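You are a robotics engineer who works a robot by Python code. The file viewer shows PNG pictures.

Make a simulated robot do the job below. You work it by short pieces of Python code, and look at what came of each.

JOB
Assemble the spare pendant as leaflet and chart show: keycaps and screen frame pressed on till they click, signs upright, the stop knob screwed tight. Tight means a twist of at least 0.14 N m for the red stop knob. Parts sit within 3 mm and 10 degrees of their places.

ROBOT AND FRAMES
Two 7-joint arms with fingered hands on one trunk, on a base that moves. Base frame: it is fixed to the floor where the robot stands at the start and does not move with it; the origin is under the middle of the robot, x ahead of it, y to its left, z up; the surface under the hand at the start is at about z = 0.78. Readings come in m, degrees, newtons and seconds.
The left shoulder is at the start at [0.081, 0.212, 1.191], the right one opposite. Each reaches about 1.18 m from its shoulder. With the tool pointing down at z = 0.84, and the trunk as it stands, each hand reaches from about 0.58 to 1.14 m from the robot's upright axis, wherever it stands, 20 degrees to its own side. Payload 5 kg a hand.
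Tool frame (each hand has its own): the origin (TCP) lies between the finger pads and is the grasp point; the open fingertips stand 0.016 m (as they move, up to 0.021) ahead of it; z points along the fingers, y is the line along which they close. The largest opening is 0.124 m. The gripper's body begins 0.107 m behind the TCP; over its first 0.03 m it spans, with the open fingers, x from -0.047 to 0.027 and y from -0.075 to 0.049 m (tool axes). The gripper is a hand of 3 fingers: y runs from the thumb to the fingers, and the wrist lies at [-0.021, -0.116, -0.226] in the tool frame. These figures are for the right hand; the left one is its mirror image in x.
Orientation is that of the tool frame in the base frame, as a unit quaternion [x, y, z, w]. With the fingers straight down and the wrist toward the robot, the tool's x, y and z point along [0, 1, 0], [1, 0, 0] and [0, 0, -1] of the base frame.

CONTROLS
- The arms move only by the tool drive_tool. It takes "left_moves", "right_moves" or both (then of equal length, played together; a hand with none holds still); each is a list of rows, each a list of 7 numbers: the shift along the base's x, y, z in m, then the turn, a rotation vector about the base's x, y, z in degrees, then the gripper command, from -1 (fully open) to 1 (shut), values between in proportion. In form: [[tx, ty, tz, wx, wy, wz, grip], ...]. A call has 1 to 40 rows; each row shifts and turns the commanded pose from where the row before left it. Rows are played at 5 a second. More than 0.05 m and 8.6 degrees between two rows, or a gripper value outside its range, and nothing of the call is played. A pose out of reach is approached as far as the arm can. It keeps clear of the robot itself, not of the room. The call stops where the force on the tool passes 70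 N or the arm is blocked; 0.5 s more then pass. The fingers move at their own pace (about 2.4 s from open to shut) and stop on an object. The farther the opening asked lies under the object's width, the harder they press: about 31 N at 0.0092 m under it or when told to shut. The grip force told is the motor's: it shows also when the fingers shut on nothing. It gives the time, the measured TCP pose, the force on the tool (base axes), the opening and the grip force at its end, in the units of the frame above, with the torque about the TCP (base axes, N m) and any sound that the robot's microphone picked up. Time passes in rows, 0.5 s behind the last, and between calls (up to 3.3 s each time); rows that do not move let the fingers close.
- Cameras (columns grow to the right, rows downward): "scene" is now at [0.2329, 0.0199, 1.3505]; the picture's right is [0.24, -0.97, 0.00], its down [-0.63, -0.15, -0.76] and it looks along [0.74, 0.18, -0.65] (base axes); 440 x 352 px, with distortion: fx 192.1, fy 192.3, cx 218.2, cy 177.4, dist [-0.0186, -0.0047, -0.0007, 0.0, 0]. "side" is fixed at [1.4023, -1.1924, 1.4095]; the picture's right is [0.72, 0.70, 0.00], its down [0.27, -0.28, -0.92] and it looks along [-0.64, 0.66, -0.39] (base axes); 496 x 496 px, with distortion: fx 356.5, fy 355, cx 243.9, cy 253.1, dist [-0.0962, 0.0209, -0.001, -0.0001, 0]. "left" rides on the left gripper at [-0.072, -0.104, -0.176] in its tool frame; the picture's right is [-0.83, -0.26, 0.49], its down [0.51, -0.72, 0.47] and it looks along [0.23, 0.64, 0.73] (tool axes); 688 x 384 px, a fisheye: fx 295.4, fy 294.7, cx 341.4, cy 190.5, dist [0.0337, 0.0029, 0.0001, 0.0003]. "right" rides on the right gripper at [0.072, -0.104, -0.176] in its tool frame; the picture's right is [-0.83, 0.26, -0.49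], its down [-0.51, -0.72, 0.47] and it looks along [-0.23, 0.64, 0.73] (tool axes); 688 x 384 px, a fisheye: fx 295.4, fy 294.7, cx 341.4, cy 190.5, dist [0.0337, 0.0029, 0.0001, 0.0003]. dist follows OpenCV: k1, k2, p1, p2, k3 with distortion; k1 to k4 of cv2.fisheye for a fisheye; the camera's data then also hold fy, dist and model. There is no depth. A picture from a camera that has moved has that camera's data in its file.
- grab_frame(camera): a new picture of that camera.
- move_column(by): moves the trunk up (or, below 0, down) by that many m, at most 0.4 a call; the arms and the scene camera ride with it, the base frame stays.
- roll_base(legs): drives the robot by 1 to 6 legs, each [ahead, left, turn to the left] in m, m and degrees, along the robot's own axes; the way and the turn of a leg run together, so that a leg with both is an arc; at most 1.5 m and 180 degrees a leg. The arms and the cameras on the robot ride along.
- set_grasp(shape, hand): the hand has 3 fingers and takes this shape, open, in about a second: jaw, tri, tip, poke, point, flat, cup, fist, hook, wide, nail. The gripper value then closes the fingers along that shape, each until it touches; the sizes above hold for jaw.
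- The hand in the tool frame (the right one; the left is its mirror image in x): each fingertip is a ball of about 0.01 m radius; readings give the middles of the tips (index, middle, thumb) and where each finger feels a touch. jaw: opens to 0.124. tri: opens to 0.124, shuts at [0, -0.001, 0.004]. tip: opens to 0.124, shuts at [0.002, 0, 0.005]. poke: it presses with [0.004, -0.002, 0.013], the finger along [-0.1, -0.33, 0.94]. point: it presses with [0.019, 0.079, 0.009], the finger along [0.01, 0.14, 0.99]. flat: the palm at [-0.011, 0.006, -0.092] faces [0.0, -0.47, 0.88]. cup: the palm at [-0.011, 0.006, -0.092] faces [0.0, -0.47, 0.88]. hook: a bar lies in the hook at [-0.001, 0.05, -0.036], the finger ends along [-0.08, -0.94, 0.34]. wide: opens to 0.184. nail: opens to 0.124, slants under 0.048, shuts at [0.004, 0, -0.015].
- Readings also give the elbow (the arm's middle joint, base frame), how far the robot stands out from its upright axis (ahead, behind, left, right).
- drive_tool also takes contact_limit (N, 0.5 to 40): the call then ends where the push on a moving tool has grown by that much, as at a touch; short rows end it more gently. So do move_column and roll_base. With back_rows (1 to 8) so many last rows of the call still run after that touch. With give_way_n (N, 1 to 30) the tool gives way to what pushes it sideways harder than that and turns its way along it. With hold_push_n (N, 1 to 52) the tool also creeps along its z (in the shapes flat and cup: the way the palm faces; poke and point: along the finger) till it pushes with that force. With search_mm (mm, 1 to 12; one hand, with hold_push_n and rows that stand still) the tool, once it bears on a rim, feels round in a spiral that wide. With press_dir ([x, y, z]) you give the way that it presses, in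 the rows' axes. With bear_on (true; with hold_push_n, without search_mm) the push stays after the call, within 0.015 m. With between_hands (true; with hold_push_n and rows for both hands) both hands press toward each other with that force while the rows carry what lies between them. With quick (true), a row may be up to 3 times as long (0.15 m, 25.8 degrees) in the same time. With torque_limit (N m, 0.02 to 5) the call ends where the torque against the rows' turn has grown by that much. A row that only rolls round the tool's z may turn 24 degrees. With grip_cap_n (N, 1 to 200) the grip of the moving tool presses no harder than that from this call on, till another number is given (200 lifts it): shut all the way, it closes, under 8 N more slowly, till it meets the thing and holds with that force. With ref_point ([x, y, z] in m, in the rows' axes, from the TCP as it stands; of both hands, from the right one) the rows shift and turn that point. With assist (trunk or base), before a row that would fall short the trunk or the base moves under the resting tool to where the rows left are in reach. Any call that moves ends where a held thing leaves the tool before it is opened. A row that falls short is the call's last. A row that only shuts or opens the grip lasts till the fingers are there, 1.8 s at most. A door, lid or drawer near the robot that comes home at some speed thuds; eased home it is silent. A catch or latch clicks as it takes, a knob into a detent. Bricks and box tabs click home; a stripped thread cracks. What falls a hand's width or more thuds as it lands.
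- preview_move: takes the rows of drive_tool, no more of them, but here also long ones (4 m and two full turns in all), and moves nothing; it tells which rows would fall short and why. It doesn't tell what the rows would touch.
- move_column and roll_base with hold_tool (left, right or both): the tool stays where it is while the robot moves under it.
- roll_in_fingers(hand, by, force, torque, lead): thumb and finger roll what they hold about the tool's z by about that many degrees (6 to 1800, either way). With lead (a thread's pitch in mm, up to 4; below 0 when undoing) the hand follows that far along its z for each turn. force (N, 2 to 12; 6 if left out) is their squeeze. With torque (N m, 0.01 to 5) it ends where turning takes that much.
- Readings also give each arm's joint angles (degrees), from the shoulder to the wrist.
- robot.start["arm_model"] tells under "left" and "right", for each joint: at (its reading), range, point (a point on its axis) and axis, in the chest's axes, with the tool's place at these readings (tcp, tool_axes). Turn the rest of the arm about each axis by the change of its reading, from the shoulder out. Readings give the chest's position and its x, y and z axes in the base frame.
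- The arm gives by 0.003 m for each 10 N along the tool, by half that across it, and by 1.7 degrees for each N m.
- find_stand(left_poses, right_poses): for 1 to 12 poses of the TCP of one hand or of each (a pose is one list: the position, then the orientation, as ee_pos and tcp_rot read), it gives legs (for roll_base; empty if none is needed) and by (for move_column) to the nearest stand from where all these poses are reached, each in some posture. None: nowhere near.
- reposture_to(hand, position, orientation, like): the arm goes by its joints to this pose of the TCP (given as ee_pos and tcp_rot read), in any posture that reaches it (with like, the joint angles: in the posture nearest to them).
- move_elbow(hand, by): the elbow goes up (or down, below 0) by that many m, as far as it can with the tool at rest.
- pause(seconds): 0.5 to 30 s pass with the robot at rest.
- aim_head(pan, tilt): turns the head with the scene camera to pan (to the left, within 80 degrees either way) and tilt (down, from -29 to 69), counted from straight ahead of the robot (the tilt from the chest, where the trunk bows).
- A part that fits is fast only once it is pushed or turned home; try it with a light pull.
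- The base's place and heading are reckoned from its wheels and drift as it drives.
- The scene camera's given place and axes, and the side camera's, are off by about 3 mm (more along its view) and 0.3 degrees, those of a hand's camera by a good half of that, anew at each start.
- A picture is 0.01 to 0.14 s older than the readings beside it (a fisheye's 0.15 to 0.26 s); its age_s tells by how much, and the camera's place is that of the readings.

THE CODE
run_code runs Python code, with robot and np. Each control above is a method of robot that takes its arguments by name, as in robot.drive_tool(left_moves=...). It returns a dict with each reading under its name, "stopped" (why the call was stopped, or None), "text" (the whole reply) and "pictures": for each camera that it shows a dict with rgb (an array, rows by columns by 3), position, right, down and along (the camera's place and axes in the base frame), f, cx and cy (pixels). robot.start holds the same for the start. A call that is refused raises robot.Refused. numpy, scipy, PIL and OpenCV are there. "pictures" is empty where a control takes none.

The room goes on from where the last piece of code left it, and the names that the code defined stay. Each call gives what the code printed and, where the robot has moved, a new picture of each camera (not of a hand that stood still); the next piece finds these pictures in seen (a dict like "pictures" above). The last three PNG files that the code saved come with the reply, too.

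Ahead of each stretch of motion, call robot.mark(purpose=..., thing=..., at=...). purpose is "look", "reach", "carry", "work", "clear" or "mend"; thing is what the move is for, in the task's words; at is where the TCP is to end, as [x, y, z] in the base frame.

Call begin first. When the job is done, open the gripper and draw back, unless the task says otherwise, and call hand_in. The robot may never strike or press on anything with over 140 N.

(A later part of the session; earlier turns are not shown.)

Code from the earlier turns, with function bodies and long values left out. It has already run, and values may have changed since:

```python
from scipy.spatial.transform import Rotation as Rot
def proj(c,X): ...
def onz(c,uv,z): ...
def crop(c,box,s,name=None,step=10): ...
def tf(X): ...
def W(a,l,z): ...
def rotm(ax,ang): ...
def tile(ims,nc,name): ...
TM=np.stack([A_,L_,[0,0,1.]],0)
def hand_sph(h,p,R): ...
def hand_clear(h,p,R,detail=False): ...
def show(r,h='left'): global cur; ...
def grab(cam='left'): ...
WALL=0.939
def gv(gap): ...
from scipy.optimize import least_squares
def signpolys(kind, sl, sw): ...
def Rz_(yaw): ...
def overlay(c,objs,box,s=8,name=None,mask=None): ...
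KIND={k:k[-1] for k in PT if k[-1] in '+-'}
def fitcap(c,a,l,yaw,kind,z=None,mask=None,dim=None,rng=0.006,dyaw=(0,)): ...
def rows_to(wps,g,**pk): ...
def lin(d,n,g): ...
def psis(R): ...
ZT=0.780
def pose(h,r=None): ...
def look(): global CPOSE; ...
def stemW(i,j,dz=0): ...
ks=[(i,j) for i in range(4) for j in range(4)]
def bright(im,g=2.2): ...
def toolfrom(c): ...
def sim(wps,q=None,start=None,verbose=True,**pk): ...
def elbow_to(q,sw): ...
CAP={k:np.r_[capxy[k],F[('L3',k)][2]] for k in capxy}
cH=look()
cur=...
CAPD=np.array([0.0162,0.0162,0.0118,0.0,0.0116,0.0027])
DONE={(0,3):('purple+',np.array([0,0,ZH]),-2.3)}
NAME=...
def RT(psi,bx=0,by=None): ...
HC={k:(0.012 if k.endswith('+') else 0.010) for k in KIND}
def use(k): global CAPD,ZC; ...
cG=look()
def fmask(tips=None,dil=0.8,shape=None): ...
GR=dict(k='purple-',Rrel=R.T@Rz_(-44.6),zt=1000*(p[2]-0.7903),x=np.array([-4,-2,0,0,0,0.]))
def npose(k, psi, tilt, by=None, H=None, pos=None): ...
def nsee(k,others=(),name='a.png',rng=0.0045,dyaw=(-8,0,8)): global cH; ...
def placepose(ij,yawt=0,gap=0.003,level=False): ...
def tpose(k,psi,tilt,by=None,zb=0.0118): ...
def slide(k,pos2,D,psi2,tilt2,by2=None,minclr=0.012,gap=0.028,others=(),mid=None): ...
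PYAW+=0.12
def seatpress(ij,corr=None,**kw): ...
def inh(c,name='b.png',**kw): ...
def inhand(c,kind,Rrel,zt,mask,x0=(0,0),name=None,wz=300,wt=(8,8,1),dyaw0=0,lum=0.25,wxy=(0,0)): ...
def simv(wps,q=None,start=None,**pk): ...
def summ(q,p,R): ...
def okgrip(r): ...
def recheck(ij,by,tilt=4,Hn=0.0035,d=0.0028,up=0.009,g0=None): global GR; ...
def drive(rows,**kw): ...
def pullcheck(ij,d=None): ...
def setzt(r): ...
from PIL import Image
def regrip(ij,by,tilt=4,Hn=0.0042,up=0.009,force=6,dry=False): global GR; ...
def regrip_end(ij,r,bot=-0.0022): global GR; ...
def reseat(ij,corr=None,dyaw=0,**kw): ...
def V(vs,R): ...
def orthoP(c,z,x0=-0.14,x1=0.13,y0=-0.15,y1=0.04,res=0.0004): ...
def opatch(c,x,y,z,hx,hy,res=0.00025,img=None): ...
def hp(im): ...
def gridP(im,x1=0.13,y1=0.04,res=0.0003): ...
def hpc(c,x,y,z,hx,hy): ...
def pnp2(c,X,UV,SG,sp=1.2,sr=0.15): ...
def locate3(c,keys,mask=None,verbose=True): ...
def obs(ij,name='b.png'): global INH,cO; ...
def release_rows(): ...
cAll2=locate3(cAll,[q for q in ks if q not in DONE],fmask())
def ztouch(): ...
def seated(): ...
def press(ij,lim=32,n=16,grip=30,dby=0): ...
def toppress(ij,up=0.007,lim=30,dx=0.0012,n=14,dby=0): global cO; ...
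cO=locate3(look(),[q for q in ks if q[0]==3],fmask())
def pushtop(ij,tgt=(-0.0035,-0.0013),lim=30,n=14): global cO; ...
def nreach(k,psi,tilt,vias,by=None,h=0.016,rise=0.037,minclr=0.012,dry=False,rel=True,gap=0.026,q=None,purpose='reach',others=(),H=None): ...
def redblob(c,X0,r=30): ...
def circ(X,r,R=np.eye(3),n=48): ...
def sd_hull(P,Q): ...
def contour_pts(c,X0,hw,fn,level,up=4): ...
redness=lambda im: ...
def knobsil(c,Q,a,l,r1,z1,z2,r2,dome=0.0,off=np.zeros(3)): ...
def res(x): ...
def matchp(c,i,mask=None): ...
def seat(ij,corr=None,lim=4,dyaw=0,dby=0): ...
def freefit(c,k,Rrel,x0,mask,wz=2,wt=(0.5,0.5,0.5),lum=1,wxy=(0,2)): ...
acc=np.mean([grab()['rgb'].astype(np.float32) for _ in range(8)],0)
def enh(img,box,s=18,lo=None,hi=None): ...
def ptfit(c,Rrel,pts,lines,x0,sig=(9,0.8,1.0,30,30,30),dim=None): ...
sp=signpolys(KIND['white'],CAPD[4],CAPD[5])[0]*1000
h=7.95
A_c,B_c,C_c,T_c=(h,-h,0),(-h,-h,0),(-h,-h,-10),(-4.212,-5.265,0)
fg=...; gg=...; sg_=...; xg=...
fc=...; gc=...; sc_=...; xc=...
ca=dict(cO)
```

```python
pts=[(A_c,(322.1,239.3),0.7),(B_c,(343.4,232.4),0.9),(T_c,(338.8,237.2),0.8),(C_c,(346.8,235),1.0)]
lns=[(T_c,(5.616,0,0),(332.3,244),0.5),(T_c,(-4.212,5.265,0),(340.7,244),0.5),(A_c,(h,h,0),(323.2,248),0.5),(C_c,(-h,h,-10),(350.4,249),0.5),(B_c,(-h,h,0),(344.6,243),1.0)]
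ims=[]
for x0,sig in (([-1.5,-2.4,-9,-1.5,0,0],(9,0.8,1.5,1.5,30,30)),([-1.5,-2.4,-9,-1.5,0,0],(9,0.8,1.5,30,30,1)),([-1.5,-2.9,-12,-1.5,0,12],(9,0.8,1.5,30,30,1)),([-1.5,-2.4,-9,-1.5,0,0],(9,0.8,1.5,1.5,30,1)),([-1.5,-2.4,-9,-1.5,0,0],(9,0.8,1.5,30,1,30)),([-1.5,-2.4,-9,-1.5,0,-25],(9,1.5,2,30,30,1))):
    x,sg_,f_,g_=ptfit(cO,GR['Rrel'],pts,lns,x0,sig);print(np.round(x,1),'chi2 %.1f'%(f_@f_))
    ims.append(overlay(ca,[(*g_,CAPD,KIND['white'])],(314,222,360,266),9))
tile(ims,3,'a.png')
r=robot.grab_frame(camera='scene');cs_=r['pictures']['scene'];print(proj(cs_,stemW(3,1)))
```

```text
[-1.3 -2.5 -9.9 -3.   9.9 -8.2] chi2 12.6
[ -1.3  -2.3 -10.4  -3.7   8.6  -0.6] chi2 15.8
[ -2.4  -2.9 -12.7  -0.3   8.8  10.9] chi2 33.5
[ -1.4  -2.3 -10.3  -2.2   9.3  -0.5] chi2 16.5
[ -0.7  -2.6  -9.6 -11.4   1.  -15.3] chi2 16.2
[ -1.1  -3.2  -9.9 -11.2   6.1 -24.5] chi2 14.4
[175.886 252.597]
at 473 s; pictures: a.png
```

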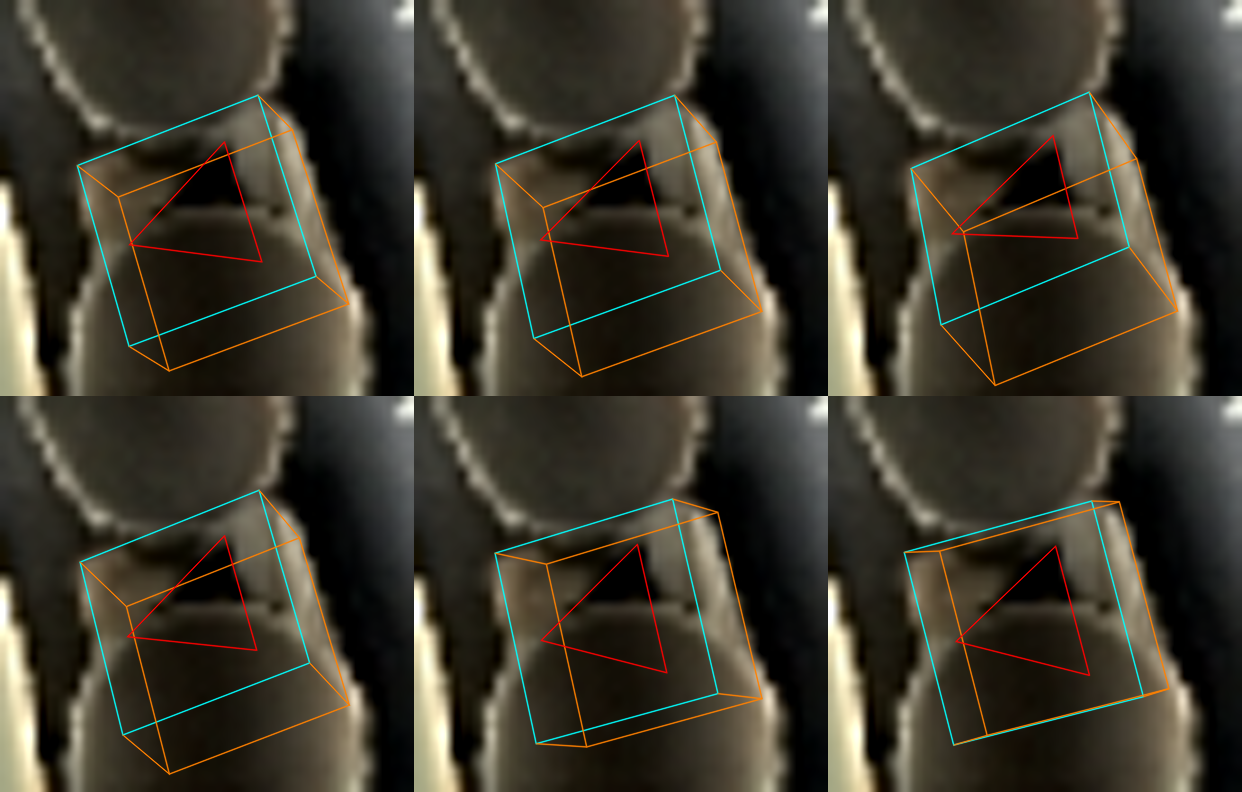

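```python
p,R=toolfrom(cO)
xw=np.array([-1.3,-2.4,-10.0,-2.0,8.0,-5.0])
def geo_t(x): return np.array(x[:3])/1000,Rot.from_rotvec(np.radians([x[5],x[4],0])).as_matrix()@GR['Rrel']@rotm([0,0,1],np.radians(x[3]))
Xt,Rt=geo_t(xw);Bt=Xt-Rt[:,2]*0.010;print('bottom in tool',Bt*1000,'offset now',1000*Rz_(PYAW).T@(p+R@Bt-stemW(3,1)),Rot.from_matrix(Rz_(PYAW).T@R@Rt).as_euler('xyz',degrees=True))
Rn=RT(-88.5,-6,3.5);print('after',Rot.from_matrix(Rz_(PYAW).T@Rn@Rt).as_euler('xyz',degrees=True))
pn=stemW(3,1,0.0025)-Rn@Bt;print(tf(pn),tf(p));sim([(pn,Rn),(pn-[0,0,0.006],Rn)])
w=Rot.from_matrix(Rn@R.T).as_rotvec(degrees=True);print(w,np.linalg.norm(w))
```

```text
bottom in tool [ 0.0811 -1.1703 -0.1725] offset now [1.9016 1.0382 4.0805] [-4.837  -8.3079 -3.0625]
after [-3.5176 -2.0944 -1.0973]
[ 0.5362 -0.2055  0.8254] [ 0.5381 -0.2045  0.827 ]
rows 4 arm 0.079(chart,row 3) hand 0.097(leaf,row 0) jointmargin 16(j4) maxdq 3 min|q6| 22 sw_end 122 qend [ 25.  92. -60. 126.  98. -27. -53.]
[-1.8689  6.0699  2.0829] 6.683963198320345
at 473 s; pictures: none, as the robot has not moved
```

```python
d=pn-p
rows=[[*map(float,d/2),*map(float,w/2),1]]*2+lin([0,0,-0.0008*11],11,1)
r=drive(rows,contact_limit=4)
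def avgshot(ij,n=8,box=(317,224,357,260),name='a.png',hi=None):
    global cO,acc
    cO=look();acc=np.mean([cO['rgb'].astype(np.float32)]+[grab()['rgb'].astype(np.float32) for _ in range(n-1)],0)
    cO['rgb']=np.round(acc).astype(np.uint8)
    cO=locate3(cO,[q for q in ks if q!=ij and q not in DONE],fmask());p,R=toolfrom(cO);print('tcp',tf(p),psis(R),'stem top in tool',np.round(1000*R.T@(stemW(*ij)-p),2))
    Image.fromarray(enh(acc,box,hi=hi)).save(name)
avgshot((3,1),hi=95)
```

```text
t 474.9 stop: stopped in row 6 (left hand): the force on the tool changed by as much as was asked; the commanded pose now lies on the row's line, as far along as the tool got | tcp [ 0.5371 -0.205   0.8223] psi -89.4 tilt y -5.7 x 3.8 F [-0.5814 -0.5848  0.1   ] T [0.0, -0.02, 0.0] gap 0.007 grip 4.6
   q [ 25.2  92.2 -59.2 126.3  97.3 -27.6 -51.8] sw 122 armclr 0.082 handclr 0.097 tips [[-0.0056, 0.011, -0.0134], [0.013, -0.0031, -0.0686], [-0.003, -0.0177, -0.0161]]
   >> left_touch : [[-0.0042, 0.0051, -0.0098], None, [0.0, -0.0109, -0.0062]]
   >> left joints allow a turn about the tool's z of : [170.0, -10.0]
   >> stopped in row 6 (left hand) : the force on the tool changed by as much as was asked; the commanded pose now lies on the row's line, as far along as the tool got
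pnp3 shift [-0.27  0.62 -0.32] rot [ 0.05 -0.02  0.02] p0:0.03 p1:0.04 p2:0.05 p3:0.04 p6:0.16 p7:0.53
tcp [ 0.5363 -0.205   0.8228] [-89.2887  -5.8237   3.7754] stem top in tool [ 0.04 -0.62 -0.23]
at 475 s; pictures: scene, left, side, a.png
```

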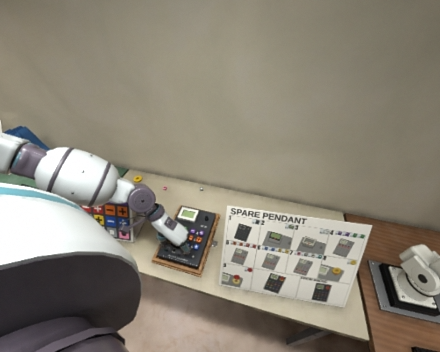

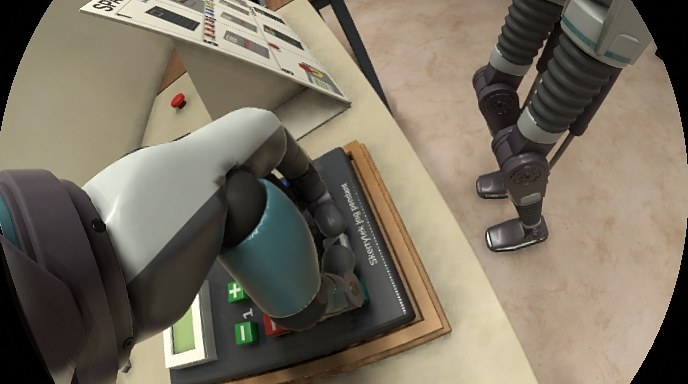

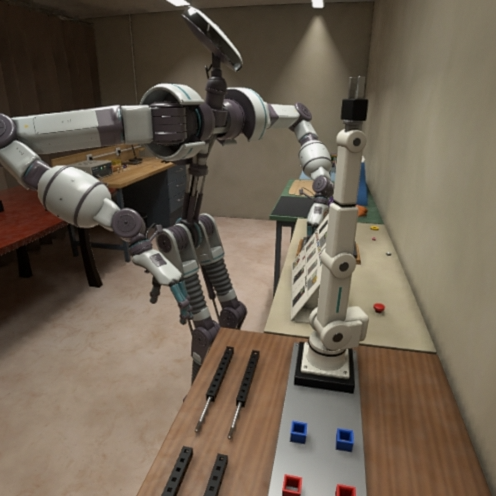

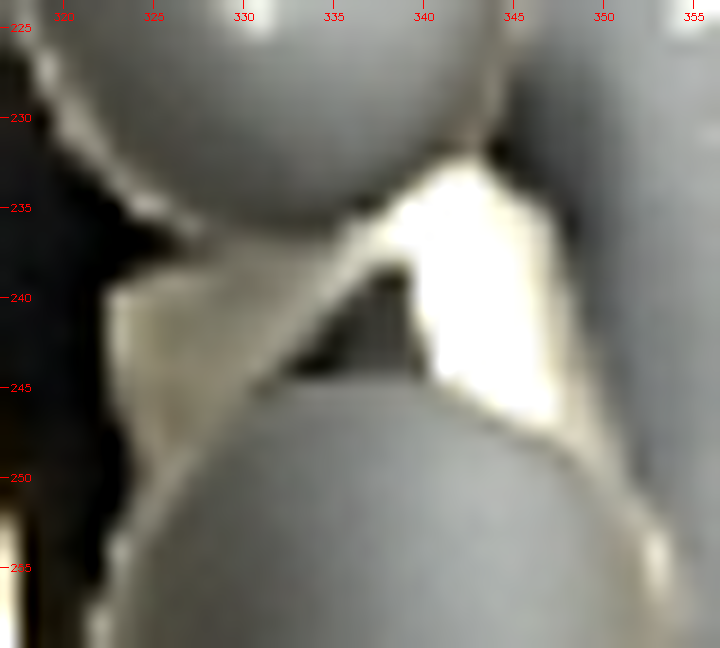

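```python
tile([enh(acc,(317,224,357,260),hi=190),enh(acc,(317,224,357,260),hi=110,lo=30)],2,'c.png')
m=fmask();ims=[]
for x0 in ([-1.3,-2.4,-10,-2,8,-5],[-1.3,-2.4,-10,0,0,0],[-1.3,-2.4,-10,-6,4,-12]):
    x,e,(X,Ro)=freefit(cO,'white',GR['Rrel'],x0,m,wz=60,wxy=(0,15));p,R=toolfrom(cO)
    print(np.round(x,1),'%.2f'%e,'bottom off',np.round(1000*Rz_(PYAW).T@(X-Ro[:,2]*0.01-stemW(3,1)),2),np.round(Rot.from_matrix(Rz_(PYAW).T@Ro).as_euler('xyz',degrees=True),1))
    cb=dict(cO);cb['rgb']=bright(cO['rgb'],1.6);ims.append(overlay(cb,[(X,Ro,CAPD,KIND['white'])],(314,220,362,266),9))
pts=[(A_c,(322.3,239.3),0.6),(B_c,(342.5,232.0),0.8),(T_c,(338.8,237.2),0.7),(C_c,(347.3,235.2),0.8)]
lns=[(T_c,(5.616,0,0),(332.3,244),0.5),(T_c,(-4.212,5.265,0),(340.3,243.5),0.5),(A_c,(h,h,0),(323.3,247),0.5),(C_c,(-h,h,-10),(351.2,249),0.5)]
for sig in ((9,0.8,0.5,30,30,30),(9,0.8,0.5,2,30,30),(9,0.8,0.5,2,30,3)):
    x,sg_,f_,(X,Ro)=ptfit(cO,GR['Rrel'],pts,lns,[-1.5,-2.4,-10,-1.5,0,0],sig)
    print(np.round(x,1),'chi2 %.1f'%(f_@f_),'bottom off',np.round(1000*Rz_(PYAW).T@(X-Ro[:,2]*0.01-stemW(3,1)),2),np.round(Rot.from_matrix(Rz_(PYAW).T@Ro).as_euler('xyz',degrees=True),1))
    ims.append(overlay(cb,[(X,Ro,CAPD,KIND['white'])],(314,220,362,266),9))
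tile(ims,3,'a.png')
```

```text
[ -1.3  -2.4 -10.   -2.4   9.2  -8.3] 6.82 bottom off [0.22 0.02 0.05] [-6.4 -3.6 -1.7]
[ -1.3  -2.5 -10.   -2.5   9.2  -8.5] 6.82 bottom off [ 0.22 -0.01  0.05] [-6.7 -3.6 -1.7]
[ -1.3  -2.5 -10.   -2.5   9.2  -8.5] 6.82 bottom off [ 0.22 -0.01  0.05] [-6.7 -3.6 -1.7]
[ -1.3  -2.6 -10.1  -6.4   5.1  -9.6] chi2 5.7 bottom off [-0.41 -0.03  0.13] [-7.9 -0.2 -5.6]
[ -1.4  -2.5 -10.1  -3.6   6.8  -7.2] chi2 8.2 bottom off [-0.3   0.27  0.11] [-5.5 -1.3 -2.9]
[ -1.4  -2.3 -10.2  -2.9   6.5  -3.2] chi2 10.8 bottom off [-0.33  0.73  0.11] [-1.5 -0.7 -2.5]
at 475 s; pictures: c.png, a.png
```

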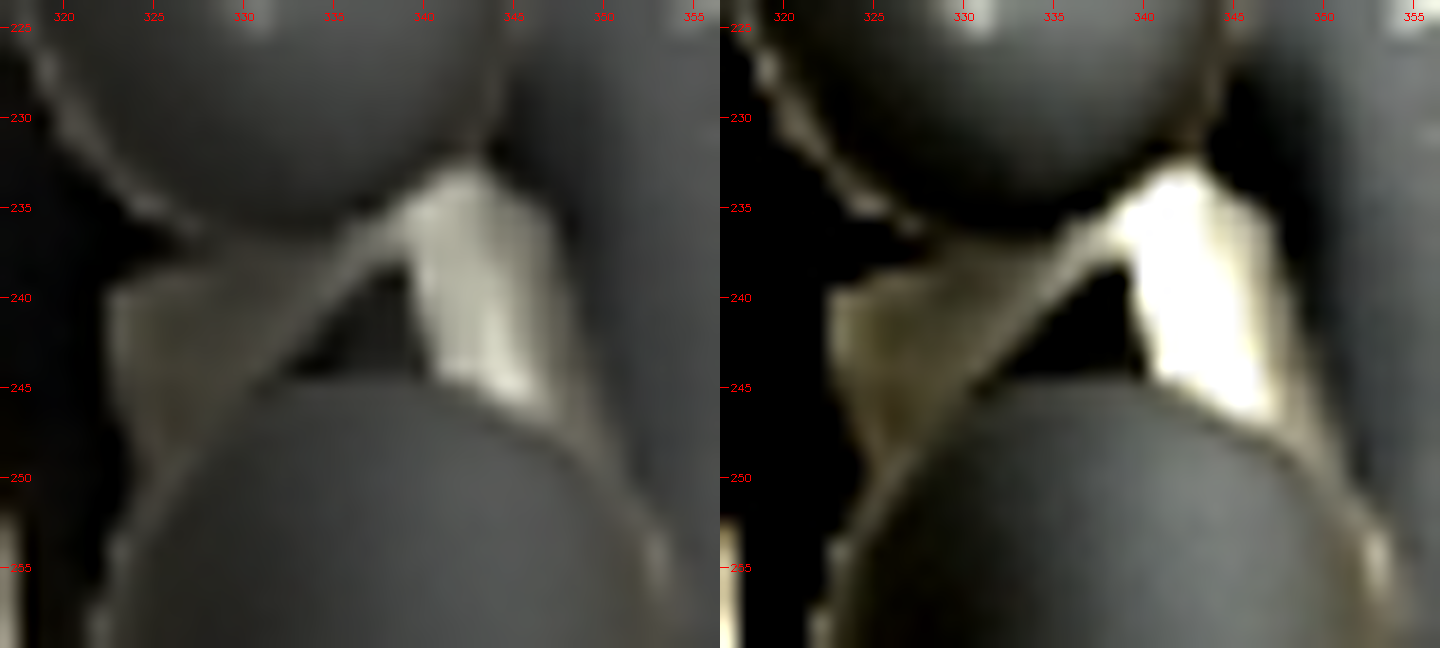

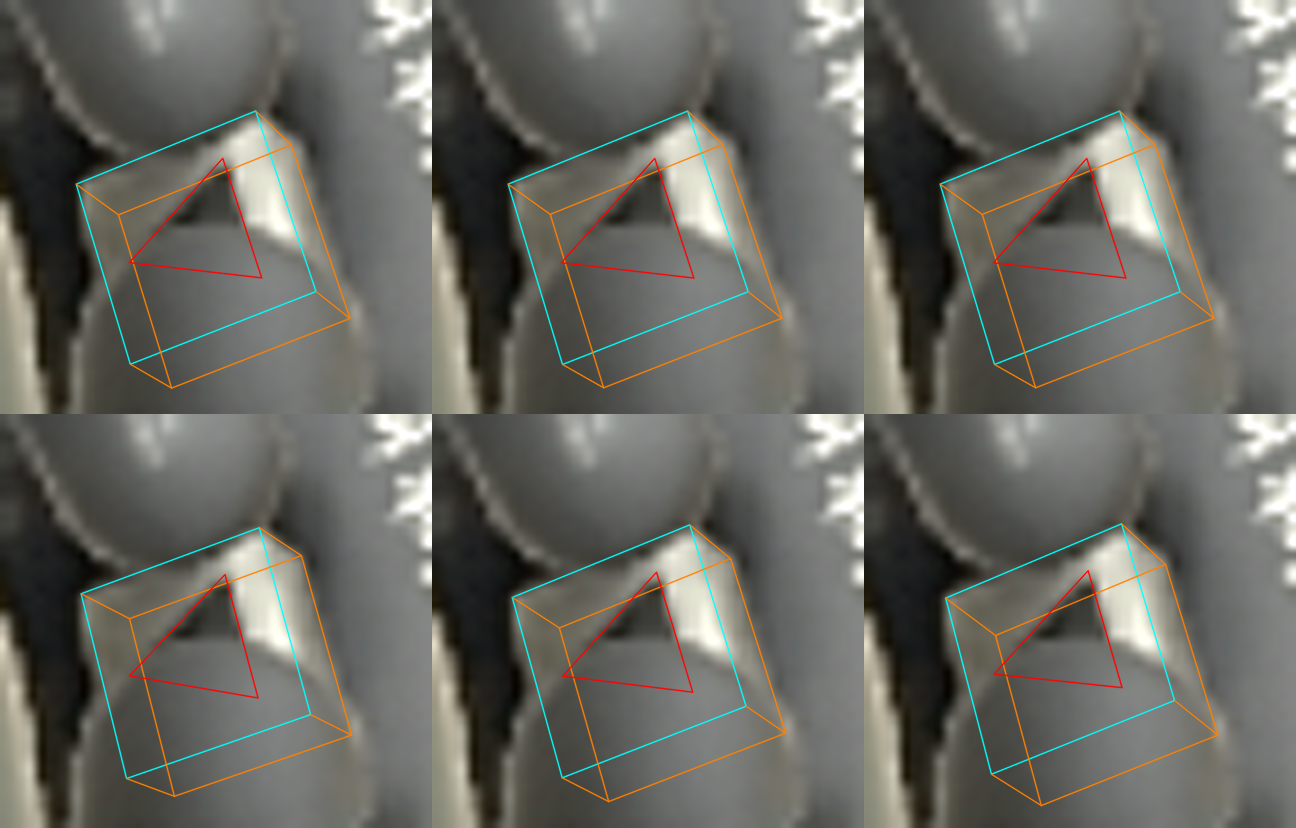

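```python
p,R=toolfrom(cO)
w=np.array([0,0,2.5])+R[:,0]*0.5
d=Rz_(PYAW)@np.array([0.0005,-0.0006,0.0008])-np.cross(np.radians(w),R@Bt)
r=drive([[*map(float,d),*map(float,w),1]]+lin([0,0,-0.0008*10],10,1),contact_limit=5)
avgshot((3,1),hi=150)
```

```text
t 476.5 stop: stopped in row 6 (left hand): the force on the tool changed by as much as was asked; the commanded pose now lies on the row's line, as far along as the tool got | tcp [ 0.5364 -0.2053  0.8216] psi -86.8 tilt y -6.0 x 4.0 F [ 0.4592  1.3562 -0.1   ] T [0.0, -0.01, 0.0] gap 0.007 grip 5.2
   q [ 24.9  92.5 -59.4 126.7  95.4 -25.8 -48.1] sw 122 armclr 0.084 handclr 0.097 tips [[-0.0056, 0.011, -0.0134], [0.013, -0.0031, -0.0686], [-0.003, -0.0177, -0.0161]]
   >> left_touch : [[-0.0038, 0.0049, -0.008], None, [0.0001, -0.0108, -0.0059]]
   >> left joints allow a turn about the tool's z of : [180.0, -10.0]
   >> stopped in row 6 (left hand) : the force on the tool changed by as much as was asked; the commanded pose now lies on the row's line, as far along as the tool got
pnp3 shift [-1.21  2.47 -0.16] rot [ 0.05  0.01 -0.01] p0:0.04 p1:0.08 p2:0.07 p3:0.03 p6:0.05 p7:0.16
tcp [ 0.5365 -0.2058  0.8221] [-86.7183  -5.8575   3.8575] stem top in tool [-0.2  -1.5  -0.86]
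at 477 s; pictures: scene, side, a.png
```

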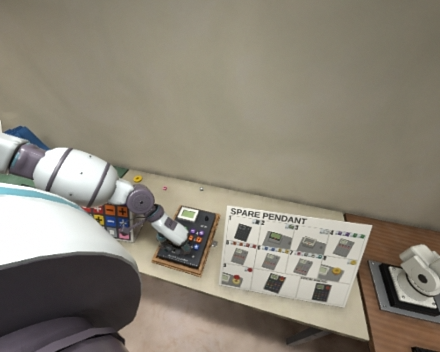

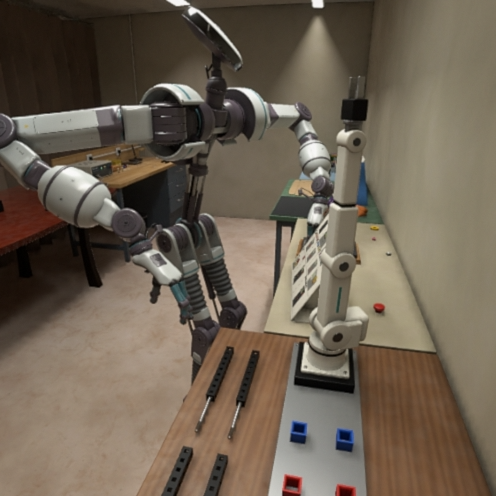

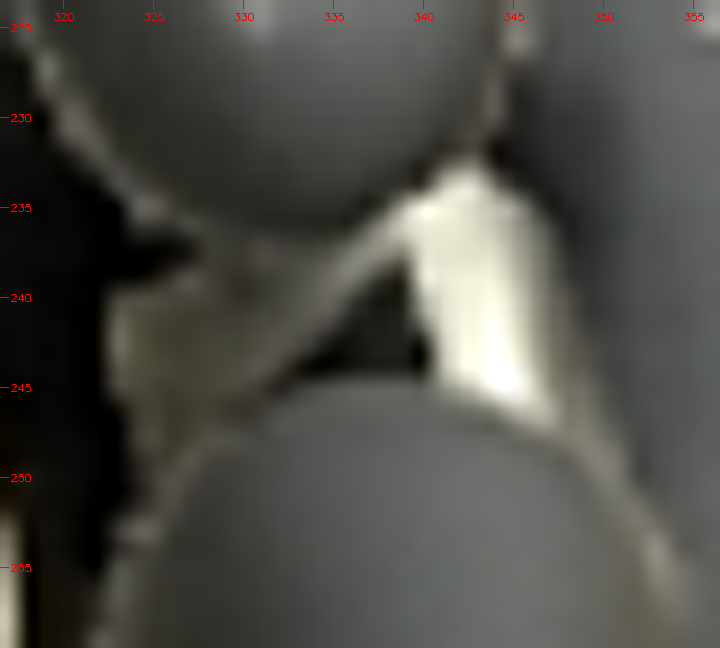

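```python
r=drive(lin([0,0,-0.0008*10],10,1),contact_limit=11)
avgshot((3,1),hi=150)
```

```text
t 479.2 stop: stopped in row 10 (left hand): the force on the tool changed by as much as was asked; the commanded pose now lies on the row's line, as far along as the tool got | tcp [ 0.5365 -0.206   0.8193] psi -86.8 tilt y -6.0 x 4.0 F [-0.4972 -0.0529  0.2   ] T [0.0, 0.0, -0.01] gap 0.0071 grip 5.2
   q [ 24.7  92.2 -59.4 126.4  94.9 -25.8 -47.8] sw 122 armclr 0.083 handclr 0.097 tips [[-0.0056, 0.011, -0.0134], [0.013, -0.0031, -0.0686], [-0.0035, -0.0179, -0.0167]]
   >> left_touch : [[-0.0032, 0.0045, -0.0075], None, [0.0004, -0.0115, -0.0074]]
   >> left joints allow a turn about the tool's z of : [180.0, -10.0]
   >> heard : snap
   >> stopped in row 10 (left hand) : the force on the tool changed by as much as was asked; the commanded pose now lies on the row's line, as far along as the tool got
!!!! HEARD snap
pnp3 shift [ 0.19  0.29 -0.53] rot [ 0.01  0.03 -0.07] p0:0.05 p1:0.07 p2:0.08 p3:0.10 p6:0.07 p7:0.30
tcp [ 0.5362 -0.2061  0.8188] [-86.682   -5.8857   3.9445] stem top in tool [-0.23 -2.02 -4.18]
at 479 s; pictures: scene, left, side, a.png
```

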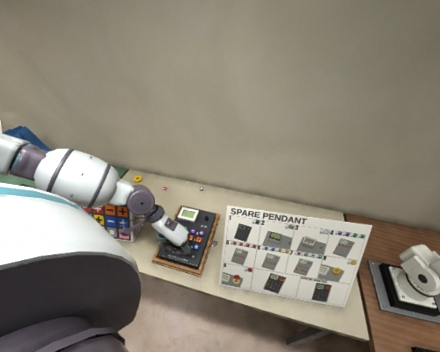

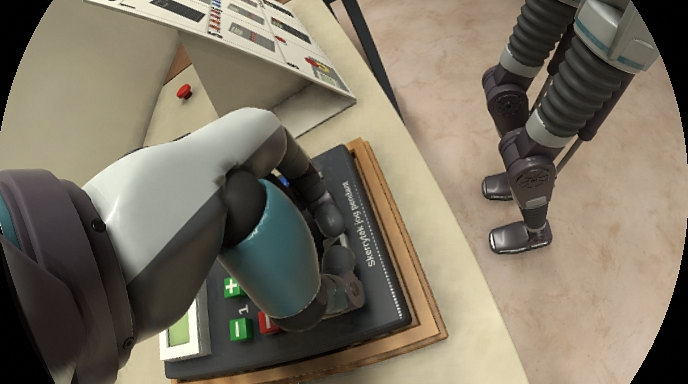

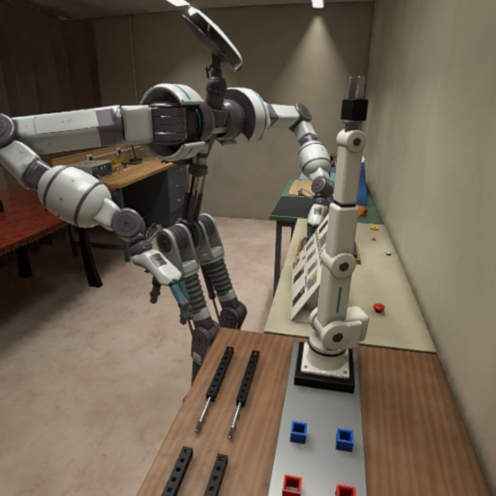

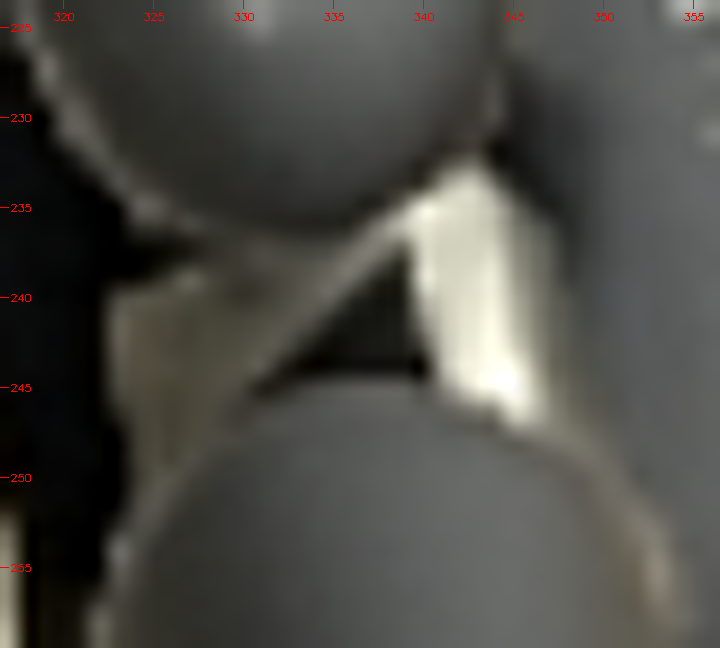

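```python
DONE[(3,1)]=('white',np.array([0,0,HC['white']-0.0036]),0)
use('gray');v=fitcap(cAll2,*CAP['gray'],KIND['gray'],rng=0.0045,dyaw=(-8,0,8));print(np.array(v),CAP['gray'])
p0,R0=pose('left');q0=np.array(cur['left_joint angles'])
for psi in (-63,-68,-75,-90):
    for tilt in (10,15,20,25):
        pg,Rg=npose('gray',psi,tilt,0)
        print(psi,tilt,hand_clear('left',pg,Rg,True)['wall'],end=' ')
        q1,s1,_=sim([(p0+[0,0,0.04],R0),(W(0.70,-0.2,0.868),RT(-85,tilt/2,0)),(W(0.80,-0.19,0.866),RT(psi,tilt,0)),(pg+[0,0,0.04],Rg),(pg,Rg)])
for psi in (-90,-180,-110,-70):
  for tilt in (10,15,20):
    Rp=RT(psi,tilt,2);pp=stemW(3,2,0.0064)-Rp@np.array([-0.002,-0.002,-0.0095])
    print('place',psi,tilt,end=' ');q3,s3,_=sim([(p0+[0,0,0.04],R0),(pp+[0,0,0.04],Rp),(pp,Rp)])
```

```text
[ 0.8927 -0.1823 28.1857  6.4874] [ 0.8935 -0.1848 26.85  ]
-63 10 0.004 rows 15 arm 0.011(chart,row 14) hand 0.004(wall,row 13) jointmargin 14(j4) maxdq 12 min|q6| 26 sw_end 94 qend [ 39.  69. -50.  89.  87. -32. -41.]
-63 15 0.007 rows 15 arm 0.006(chart,row 14) hand 0.007(wall,row 13) jointmargin 14(j4) maxdq 15 min|q6| 24 sw_end 95 qend [ 39.  70. -51.  92.  77. -28. -34.]
-63 20 0.009 rows 15 arm 0.003(chart,row 14) hand 0.009(wall,row 13) jointmargin 14(j4) maxdq 18 min|q6| 21 sw_end 97 qend [ 39.  71. -53.  94.  65. -25. -25.]
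-63 25 0.012 rows 15 arm -0.001(chart,row 14) hand 0.012(wall,row 13) jointmargin 14(j4) maxdq 22 min|q6| 19 sw_end 98 qend [ 38.  72. -54.  97.  49. -23. -13.]
-68 10 0.007 rows 14 arm 0.011(chart,row 13) hand 0.007(wall,row 12) jointmargin 14(j4) maxdq 11 min|q6| 26 sw_end 93 qend [ 40.  69. -49.  87.  93. -34. -51.]
-68 15 0.01 rows 14 arm 0.007(chart,row 13) hand 0.010(wall,row 12) jointmargin 14(j4) maxdq 14 min|q6| 24 sw_end 94 qend [ 39.  70. -50.  90.  85. -29. -47.]
-68 20 0.013 rows 15 arm 0.003(chart,row 14) hand 0.013(wall,row 13) jointmargin 14(j4) maxdq 15 min|q6| 21 sw_end 96 qend [ 38.  71. -52.  93.  76. -25. -39.]
-68 25 0.017 rows 15 arm -0.001(chart,row 14) hand 0.017(wall,row 13) jointmargin 14(j4) maxdq 18 min|q6| 19 sw_end 98 qend [ 39.  72. -55.  95.  62. -21. -28.]
-75 10 0.011 rows 14 arm 0.011(chart,row 13) hand 0.011(wall,row 12) jointmargin 14(j4) maxdq 7 min|q6| 26 sw_end 92 qend [ 40.  68. -49.  85. 100. -38. -64.]
-75 15 0.014 rows 14 arm 0.010(chart,row 13) hand 0.014(wall,row 12) jointmargin 14(j4) maxdq 7 min|q6| 26 sw_end 93 qend [ 39.  69. -49.  88.  95. -33. -62.]
-75 20 0.018 rows 14 arm 0.003(chart,row 13) hand 0.018(wall,row 12) jointmargin 14(j4) maxdq 10 min|q6| 22 sw_end 95 qend [ 38.  70. -50.  91.  89. -27. -58.]
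-75 25 0.022 rows 14 arm -0.001(chart,row 13) hand 0.022(wall,row 12) jointmargin 14(j4) maxdq 15 min|q6| 18 sw_end 98 qend [ 38.  72. -53.  93.  81. -22. -52.]
-90 10 0.01 rows 14 arm 0.009(wall,row 12) hand 0.010(wall,row 12) jointmargin 14(j4) maxdq 7 min|q6| 26 sw_end 89 qend [ 43.  65. -48.  79. 108. -50. -84.]
-90 15 0.025 rows 14 arm 0.010(chart,row 13) hand 0.025(wall,row 12) jointmargin 14(j4) maxdq 7 min|q6| 26 sw_end 91 qend [ 41.  67. -48.  83. 107. -44. -86.]
-90 20 0.029 rows 14 arm 0.007(chart,row 13) hand 0.029(wall,row 12) jointmargin 14(j4) maxdq 7 min|q6| 25 sw_end 93 qend [ 39.  68. -48.  85. 107. -37. -87.]
-90 25 0.033 rows 14 arm 0.001(chart,row 13) hand 0.033(wall,row 12) jointmargin 14(j4) maxdq 7 min|q6| 21 sw_end 95 qend [ 37.  70. -49.  88. 107. -31. -90.]
place -90 10 rows 7 arm 0.089(chart,row 0) hand 0.061(leaf,row 5) jointmargin 8(j4) maxdq 20 min|q6| 17 sw_end 123 qend [ 26.  91. -64. 133.  48. -17. -16.]
place -90 15 rows 8 arm 0.088(chart,row 0) hand 0.061(leaf,row 6) jointmargin 6(j4) maxdq 24 min|q6| 16 sw_end 125 qend [ 31.  92. -72. 135.  26. -16.   2.]
place -90 20 rows 9 arm 0.088(chart,row 0) hand 0.061(leaf,row 7) jointmargin 4(j4) maxdq 24 min|q6| 16 sw_end 127 qend [ 37.  92. -81. 136.   4. -18.  18.]
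place -180 10 rows 19 arm 0.084(chart,row 18) hand 0.093(leaf,row 2) jointmargin 14(j4) maxdq 8 min|q6| 26 sw_end 95 qend [  35.   74.  -55.  122.   95.  -80. -125.]
place -180 15 rows 19 arm 0.083(chart,row 18) hand 0.093(leaf,row 2) jointmargin 14(j4) maxdq 8 min|q6| 26 sw_end 98 qend [  34.   76.  -55.  122.   98.  -75. -131.]
place -180 20 rows 19 arm 0.080(chart,row 18) hand 0.090(chart,row 13) jointmargin 14(j4) maxdq 9 min|q6| 26 sw_end 101 qend [  33.   78.  -55.  121.  102.  -71. -137.]
place -110 10 rows 9 arm 0.088(chart,row 0) hand 0.069(leaf,row 8) jointmargin 11(j4) maxdq 5 min|q6| 26 sw_end 118 qend [ 25.  90. -59. 130.  89. -26. -69.]
place -110 15 rows 10 arm 0.088(chart,row 0) hand 0.070(leaf,row 9) jointmargin 9(j4) maxdq 4 min|q6| 19 sw_end 122 qend [ 24.  91. -61. 131.  83. -19. -68.]
place -110 20 rows 10 arm 0.088(chart,row 0) hand 0.071(leaf,row 9) jointmargin 8(j4) maxdq 4 min|q6| 13 sw_end 125 qend [ 23.  92. -63. 132.  74. -13. -63.]
place -70 10 rows 8 arm 0.088(chart,row 0) hand 0.063(leaf,row 5) jointmargin 4(j4) maxdq 30 min|q6| 19 sw_end 125 qend [ 35.  91. -77. 137.   7. -26.  38.]
place -70 15 rows 9 arm 0.088(chart,row 0) hand 0.062(leaf,row 6) jointmargin 2(j4) maxdq 28 min|q6| 19 sw_end 126 qend [ 36.  91. -80. 138.  -4. -30.  44.]
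place -70 20 rows 9 arm 0.089(chart,row 0) hand 0.061(leaf,row 7) jointmargin 1(j4) maxdq 32 min|q6| 19 sw_end 127 qend [ 37.  90. -83. 140. -13. -36.  47.]
at 479 s; pictures: none, as the robot has not moved
```

```python
CAP['gray']=np.array([0.8930,-0.1835,27.5])
use('gray');pg,Rg=npose('gray',-67,15,1)
X_,r_=hand_sph('left',pg,Rg);print(np.round(1000*(WALL-X_@TM[0]-r_)))
q1,s1,_=sim([(p0+[0,0,0.04],R0),(W(0.70,-0.2,0.868),RT(-82,4,1)),(W(0.80,-0.19,0.862),RT(-72,12,1)),(pg+W(-0.01,0,0.05),Rg)])
for sw in (100,104,108):
    q,dz=elbow_to(q1,sw);print('--- sw',sw,'dz %.3f'%dz,np.round(q))
    q2,s2,_=sim([(pg+[0,0,0.015],Rg),(pg,Rg)],q,s1)
    for psi in (-94.5,-184.5):
        Rp=RT(psi,15,1);pp=stemW(3,2,0.0064)-Rp@np.array([-0.002,-0.002,-0.0095])
        print('  place',psi,end=' ');q3,s3,_=sim([(pg+W(-0.03,0,0.05),Rg),(W(0.78,-0.2,0.868),RT(-67+(psi+67)*0.25,15,1)),(pp+[0,0,0.04],Rp),(pp,Rp)],q2,s2)
        pk,Rk=npose('pink',-89,8,1)
        print('  pink',end=' ');q4,s4,_=sim([(pp+[0,0,0.04],Rp),(W(0.77,-0.17,0.868),RT(-89,8,1)),(W(0.84,-0.06,0.86),Rk),(pk+[0,0,0.04],Rk),(pk,Rk)],q3,s3)
        Rk=RT(-90,12,0);pk=W(0.869,0.171,0.785)
        print('  ring',end=' ');q4,s4,_=sim([(pp+[0,0,0.04],Rp),(W(0.77,-0.17,0.868),RT(-89,8,1)),(W(0.85,-0.06,0.86),Rk),(pk+[0,0,0.06],Rk),(pk,Rk)],q3,s3)
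```

```text
[ 55.  43.  31.  19.  42.  15.   9.  67. 160. 128.  30.  20.  12.  19.  48.  59.  62.]
rows 13 arm 0.047(chart,row 12) hand 0.019(wall,row 12) jointmargin 14(j4) maxdq 6 min|q6| 26 sw_end 95 qend [ 39.  74. -49.  97.  81. -32. -38.]
--- sw 100 dz 0.023 [ 50.  76. -63.  97.  83. -28. -37.]
rows 4 arm 0.020(chart,row 3) hand 0.009(wall,row 2) jointmargin 48(j4) maxdq 2 min|q6| 26 sw_end 100 qend [ 49.  72. -64.  91.  85. -26. -42.]
  place -94.5 rows 14 arm 0.027(chart,row 0) hand 0.016(wall,row 0) jointmargin 7(j4) maxdq 7 min|q6| 14 sw_end 125 qend [ 39.  92. -79. 133.  42. -14. -18.]
  pink rows 16 arm 0.040(chart,row 15) hand 0.033(chart,row 9) jointmargin 7(j4) maxdq 19 min|q6| 14 sw_end 110 qend [  42.   78.  -59.   73.  133.  -51. -106.]
  ring rows 21 arm 0.037(wall,row 20) hand 0.029(chart,row 9) jointmargin 7(j4) maxdq 19 min|q6| 14 sw_end 109 qend [  43.   73.  -56.   43.  141.  -70. -129.]
  place -184.5 rows 22 arm 0.027(chart,row 0) hand 0.016(wall,row 0) jointmargin 20(j4) maxdq 12 min|q6| 26 sw_end 100 qend [  44.   76.  -67.  121.   99.  -77. -134.]
  pink rows 24 arm 0.041(chart,row 23) hand 0.033(chart,row 17) jointmargin 20(j4) maxdq 6 min|q6| 39 sw_end 110 qend [  43.   78.  -60.   73.  133.  -51. -107.]
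  ring rows 28 arm 0.037(wall,row 27) hand 0.031(chart,row 16) jointmargin 20(j4) maxdq 8 min|q6| 39 sw_end 110 qend [  44.   73.  -58.   43.  142.  -69. -130.]
--- sw 104 dz 0.043 [ 62.  77. -77.  97.  85. -25. -36.]
rows 4 arm 0.030(chart,row 3) hand 0.009(wall,row 2) jointmargin 48(j4) maxdq 2 min|q6| 22 sw_end 105 qend [ 60.  73. -78.  91.  88. -22. -41.]
  place -94.5 rows 14 arm 0.036(chart,row 0) hand 0.016(wall,row 0) jointmargin 7(j4) maxdq 6 min|q6| 14 sw_end 124 qend [ 52.  92. -92. 133.  43. -14. -19.]
  pink rows 16 arm 0.047(chart,row 15) hand 0.033(chart,row 9) jointmargin 7(j4) maxdq 18 min|q6| 15 sw_end 114 qend [  54.   79.  -74.   73.  138.  -49. -109.]
  ring rows 21 arm 0.036(wall,row 20) hand 0.029(chart,row 9) jointmargin 7(j4) maxdq 17 min|q6| 15 sw_end 117 qend [  52.   74.  -73.   43.  149.  -68. -132.]
  place -184.5 rows 22 arm 0.037(chart,row 0) hand 0.016(wall,row 0) jointmargin 20(j4) maxdq 13 min|q6| 22 sw_end 103 qend [  56.   77.  -80.  121.  101.  -74. -134.]
  pink rows 24 arm 0.048(chart,row 23) hand 0.033(chart,row 17) jointmargin 20(j4) maxdq 6 min|q6| 38 sw_end 114 qend [  54.   79.  -75.   73.  138.  -49. -109.]
  ring rows 28 arm 0.036(wall,row 27) hand 0.031(chart,row 16) jointmargin 14(j5) maxdq 8 min|q6| 38 sw_end 118 qend [  53.   74.  -73.   43.  150.  -68. -132.]
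--- sw 108 dz 0.062 [ 75.  77. -92.  97.  87. -22. -36.]
rows 4 arm 0.040(chart,row 3) hand 0.009(wall,row 2) jointmargin 48(j4) maxdq 2 min|q6| 18 sw_end 110 qend [ 72.  73. -93.  91.  91. -18. -41.]
  place -94.5 rows 14 arm 0.046(chart,row 0) hand 0.016(wall,row 0) jointmargin 7(j4) maxdq 6 min|q6| 15 sw_end 124 qend [  67.   92. -107.  133.   45.  -15.  -21.]
  pink rows 16 arm 0.049(wall,row 15) hand 0.033(chart,row 9) jointmargin 7(j4) maxdq 16 min|q6| 15 sw_end 118 qend [  67.   79.  -90.   73.  143.  -47. -112.]
  ring rows 21 arm 0.035(wall,row 20) hand 0.029(chart,row 9) jointmargin 6(j5) maxdq 16 min|q6| 15 sw_end 125 qend [  62.   75.  -89.   43.  157.  -67. -135.]
  place -184.5 rows 22 arm 0.046(chart,row 0) hand 0.016(wall,row 0) jointmargin 20(j4) maxdq 14 min|q6| 19 sw_end 107 qend [  69.   77.  -94.  121.  103.  -71. -135.]
  pink rows 24 arm 0.049(wall,row 23) hand 0.033(chart,row 17) jointmargin 20(j4) maxdq 6 min|q6| 37 sw_end 118 qend [  66.   79.  -90.   73.  143.  -47. -112.]
  ring rows 28 arm 0.035(wall,row 27) hand 0.031(chart,row 16) jointmargin 6(j5) maxdq 8 min|q6| 37 sw_end 125 qend [  62.   75.  -89.   43.  157.  -67. -135.]
at 479 s; pictures: none, as the robot has not moved
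```

```python
print(cur['time_s'], cur['left_contact_force'], sorted(DONE))
use('gray');pg,Rg=npose('gray',-67,15,1.5);p0,R0=pose('left')
wps=[(p0+[0,0,0.04],R0),(W(0.70,-0.2,0.868),RT(-82,4,1.5)),(W(0.80,-0.19,0.862),RT(-72,12,1.5)),(pg+W(-0.012,0,0.05),Rg)]
q1,s1,cl=sim(wps);assert cl>0.015 and cur['time_s']<480
robot.mark(purpose='reach',thing=NAME['gray'],at=pg.tolist())
rows=rows_to(wps,gv(0.024));rows[0][6]=gv(0.018)
r=drive(release_rows()+rows)
if r['stopped'] is None:
    r=robot.move_elbow(hand='left',by=0.03);show(r)
    sim([(pg+[0,0,0.015],Rg),(pg,Rg)]);nsee('gray');cS6=cH
```

```text
479.2 [-0.4, -0.3, 0.2] [(0, 0), (0, 1), (0, 2), (0, 3), (1, 0), (1, 1), (1, 2), (1, 3), (2, 0), (2, 1), (2, 2), (2, 3), (3, 0), (3, 1)]
rows 13 arm 0.048(chart,row 12) hand 0.021(wall,row 12) jointmargin 14(j4) maxdq 6 min|q6| 26 sw_end 95 qend [ 39.  74. -49.  97.  80. -32. -37.]
t 483.7 stop: None | tcp [ 0.8869 -0.1838  0.829 ] psi -66.4 tilt y 14.6 x 1.8 F [-1.2174 -0.0892 -0.6   ] T [-0.01, 0.0, 0.0] gap 0.0264 grip 0.1
   q [ 39.3  73.9 -48.8  96.7  79.8 -32.9 -36.6] sw 95 armclr 0.048 handclr 0.019 tips [[-0.0054, 0.0222, -0.0149], [0.013, -0.0039, -0.057], [-0.003, -0.0225, -0.0155]]
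   >> left joints allow a turn about the tool's z of : [160.0, -290.0]
t 484.8 stop: None | tcp [ 0.8858 -0.1847  0.829 ] psi -66.4 tilt y 14.8 x 1.7 F [-0.6872  0.4096 -0.3   ] T [-0.01, -0.02, 0.0] gap 0.0264 grip 0.0
   q [ 50.5  75.9 -63.3  96.8  81.5 -28.9 -35.1] sw 100 armclr 0.057 handclr 0.020 tips [[-0.0054, 0.0222, -0.0149], [0.013, -0.0039, -0.057], [-0.003, -0.0225, -0.0155]]
rows 4 arm 0.021(chart,row 3) hand 0.009(wall,row 2) jointmargin 48(j4) maxdq 3 min|q6| 26 sw_end 100 qend [ 49.  72. -64.  91.  84. -26. -41.]
gray [ 0.8901 -0.1833 27.7233  7.8603] was [ 0.893  -0.1835 27.5   ] tool [-3.8  1.6 37.9]
at 485 s; pictures: scene, left, side, a.png
```

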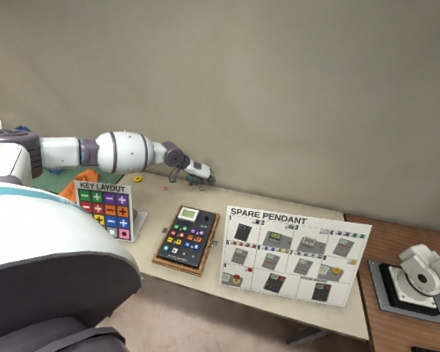

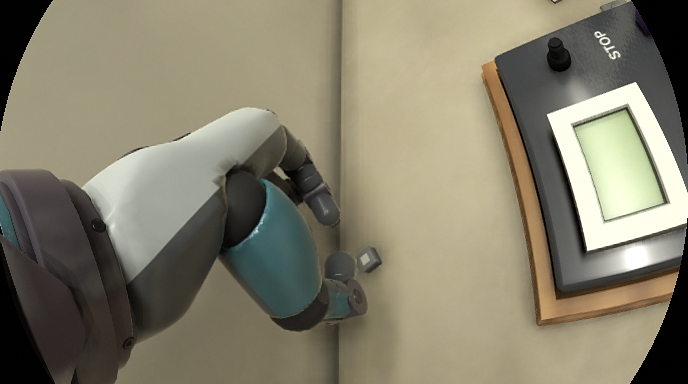

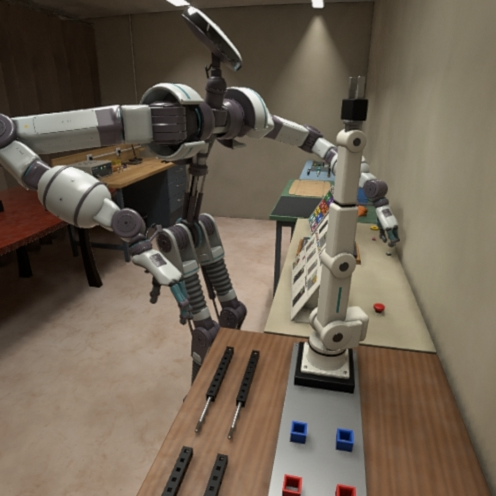

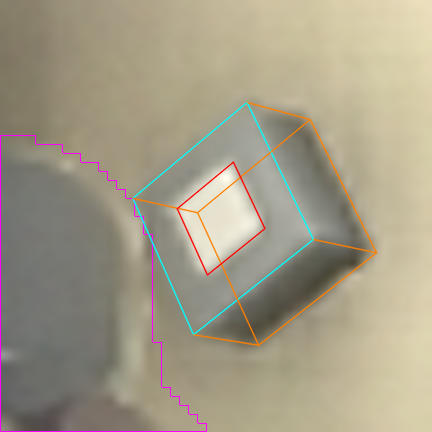

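```python
g_=cH['rgb'].astype(float).mean(2)
for v in (40,90,140,350):
    row=g_[v-3:v+4,325:355].mean(0);u=325+np.argmax(np.diff(row))+0.5;print(v,u,tf(onz(cH,[u,v],ZT)))
CAP['gray']=np.array([0.8912,-0.1833,27.6])
use('gray');pg,Rg=npose('gray',-66,15,1.5,0.0042);q,s_,cl=sim([(pg+[0,0,0.014],Rg),(pg,Rg)])
if cl>0.008:
    r=drive(rows_to([(pg+W(-0.001,0,0.014),Rg)],gv(0.024),vmax=0.018,ease=1),contact_limit=5);nsee('gray')
```

```text
40 341.5 [ 0.9315 -0.5101  0.78  ]
90 340.5 [ 0.9317 -0.4036  0.78  ]
140 340.5 [ 0.9303 -0.3247  0.78  ]
350 338.5 [ 0.9291 -0.1031  0.78  ]
rows 4 arm 0.021(chart,row 3) hand 0.010(wall,row 3) jointmargin 48(j4) maxdq 2 min|q6| 26 sw_end 100 qend [ 49.  72. -64.  91.  82. -26. -38.]
t 486.6 stop: None | tcp [ 0.8939 -0.1819  0.7948] psi -66.0 tilt y 14.8 x 1.6 F [-0.1536 -0.2577 -0.4   ] T [0.0, 0.01, 0.01] gap 0.0264 grip 0.1
   q [ 49.2  72.9 -63.5  92.5  82.4 -27.3 -37.8] sw 100 armclr 0.031 handclr 0.012 tips [[-0.0054, 0.0222, -0.0149], [0.013, -0.0039, -0.057], [-0.003, -0.0225, -0.0155]]
   >> left joints allow a turn about the tool's z of : [170.0, 0.0]
gray [ 0.891  -0.1833 25.5162  6.7478] was [ 0.8912 -0.1833 27.6   ] tool [-2.7 -1.6  3.9]
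at 487 s; pictures: scene, left, side, a.png
```

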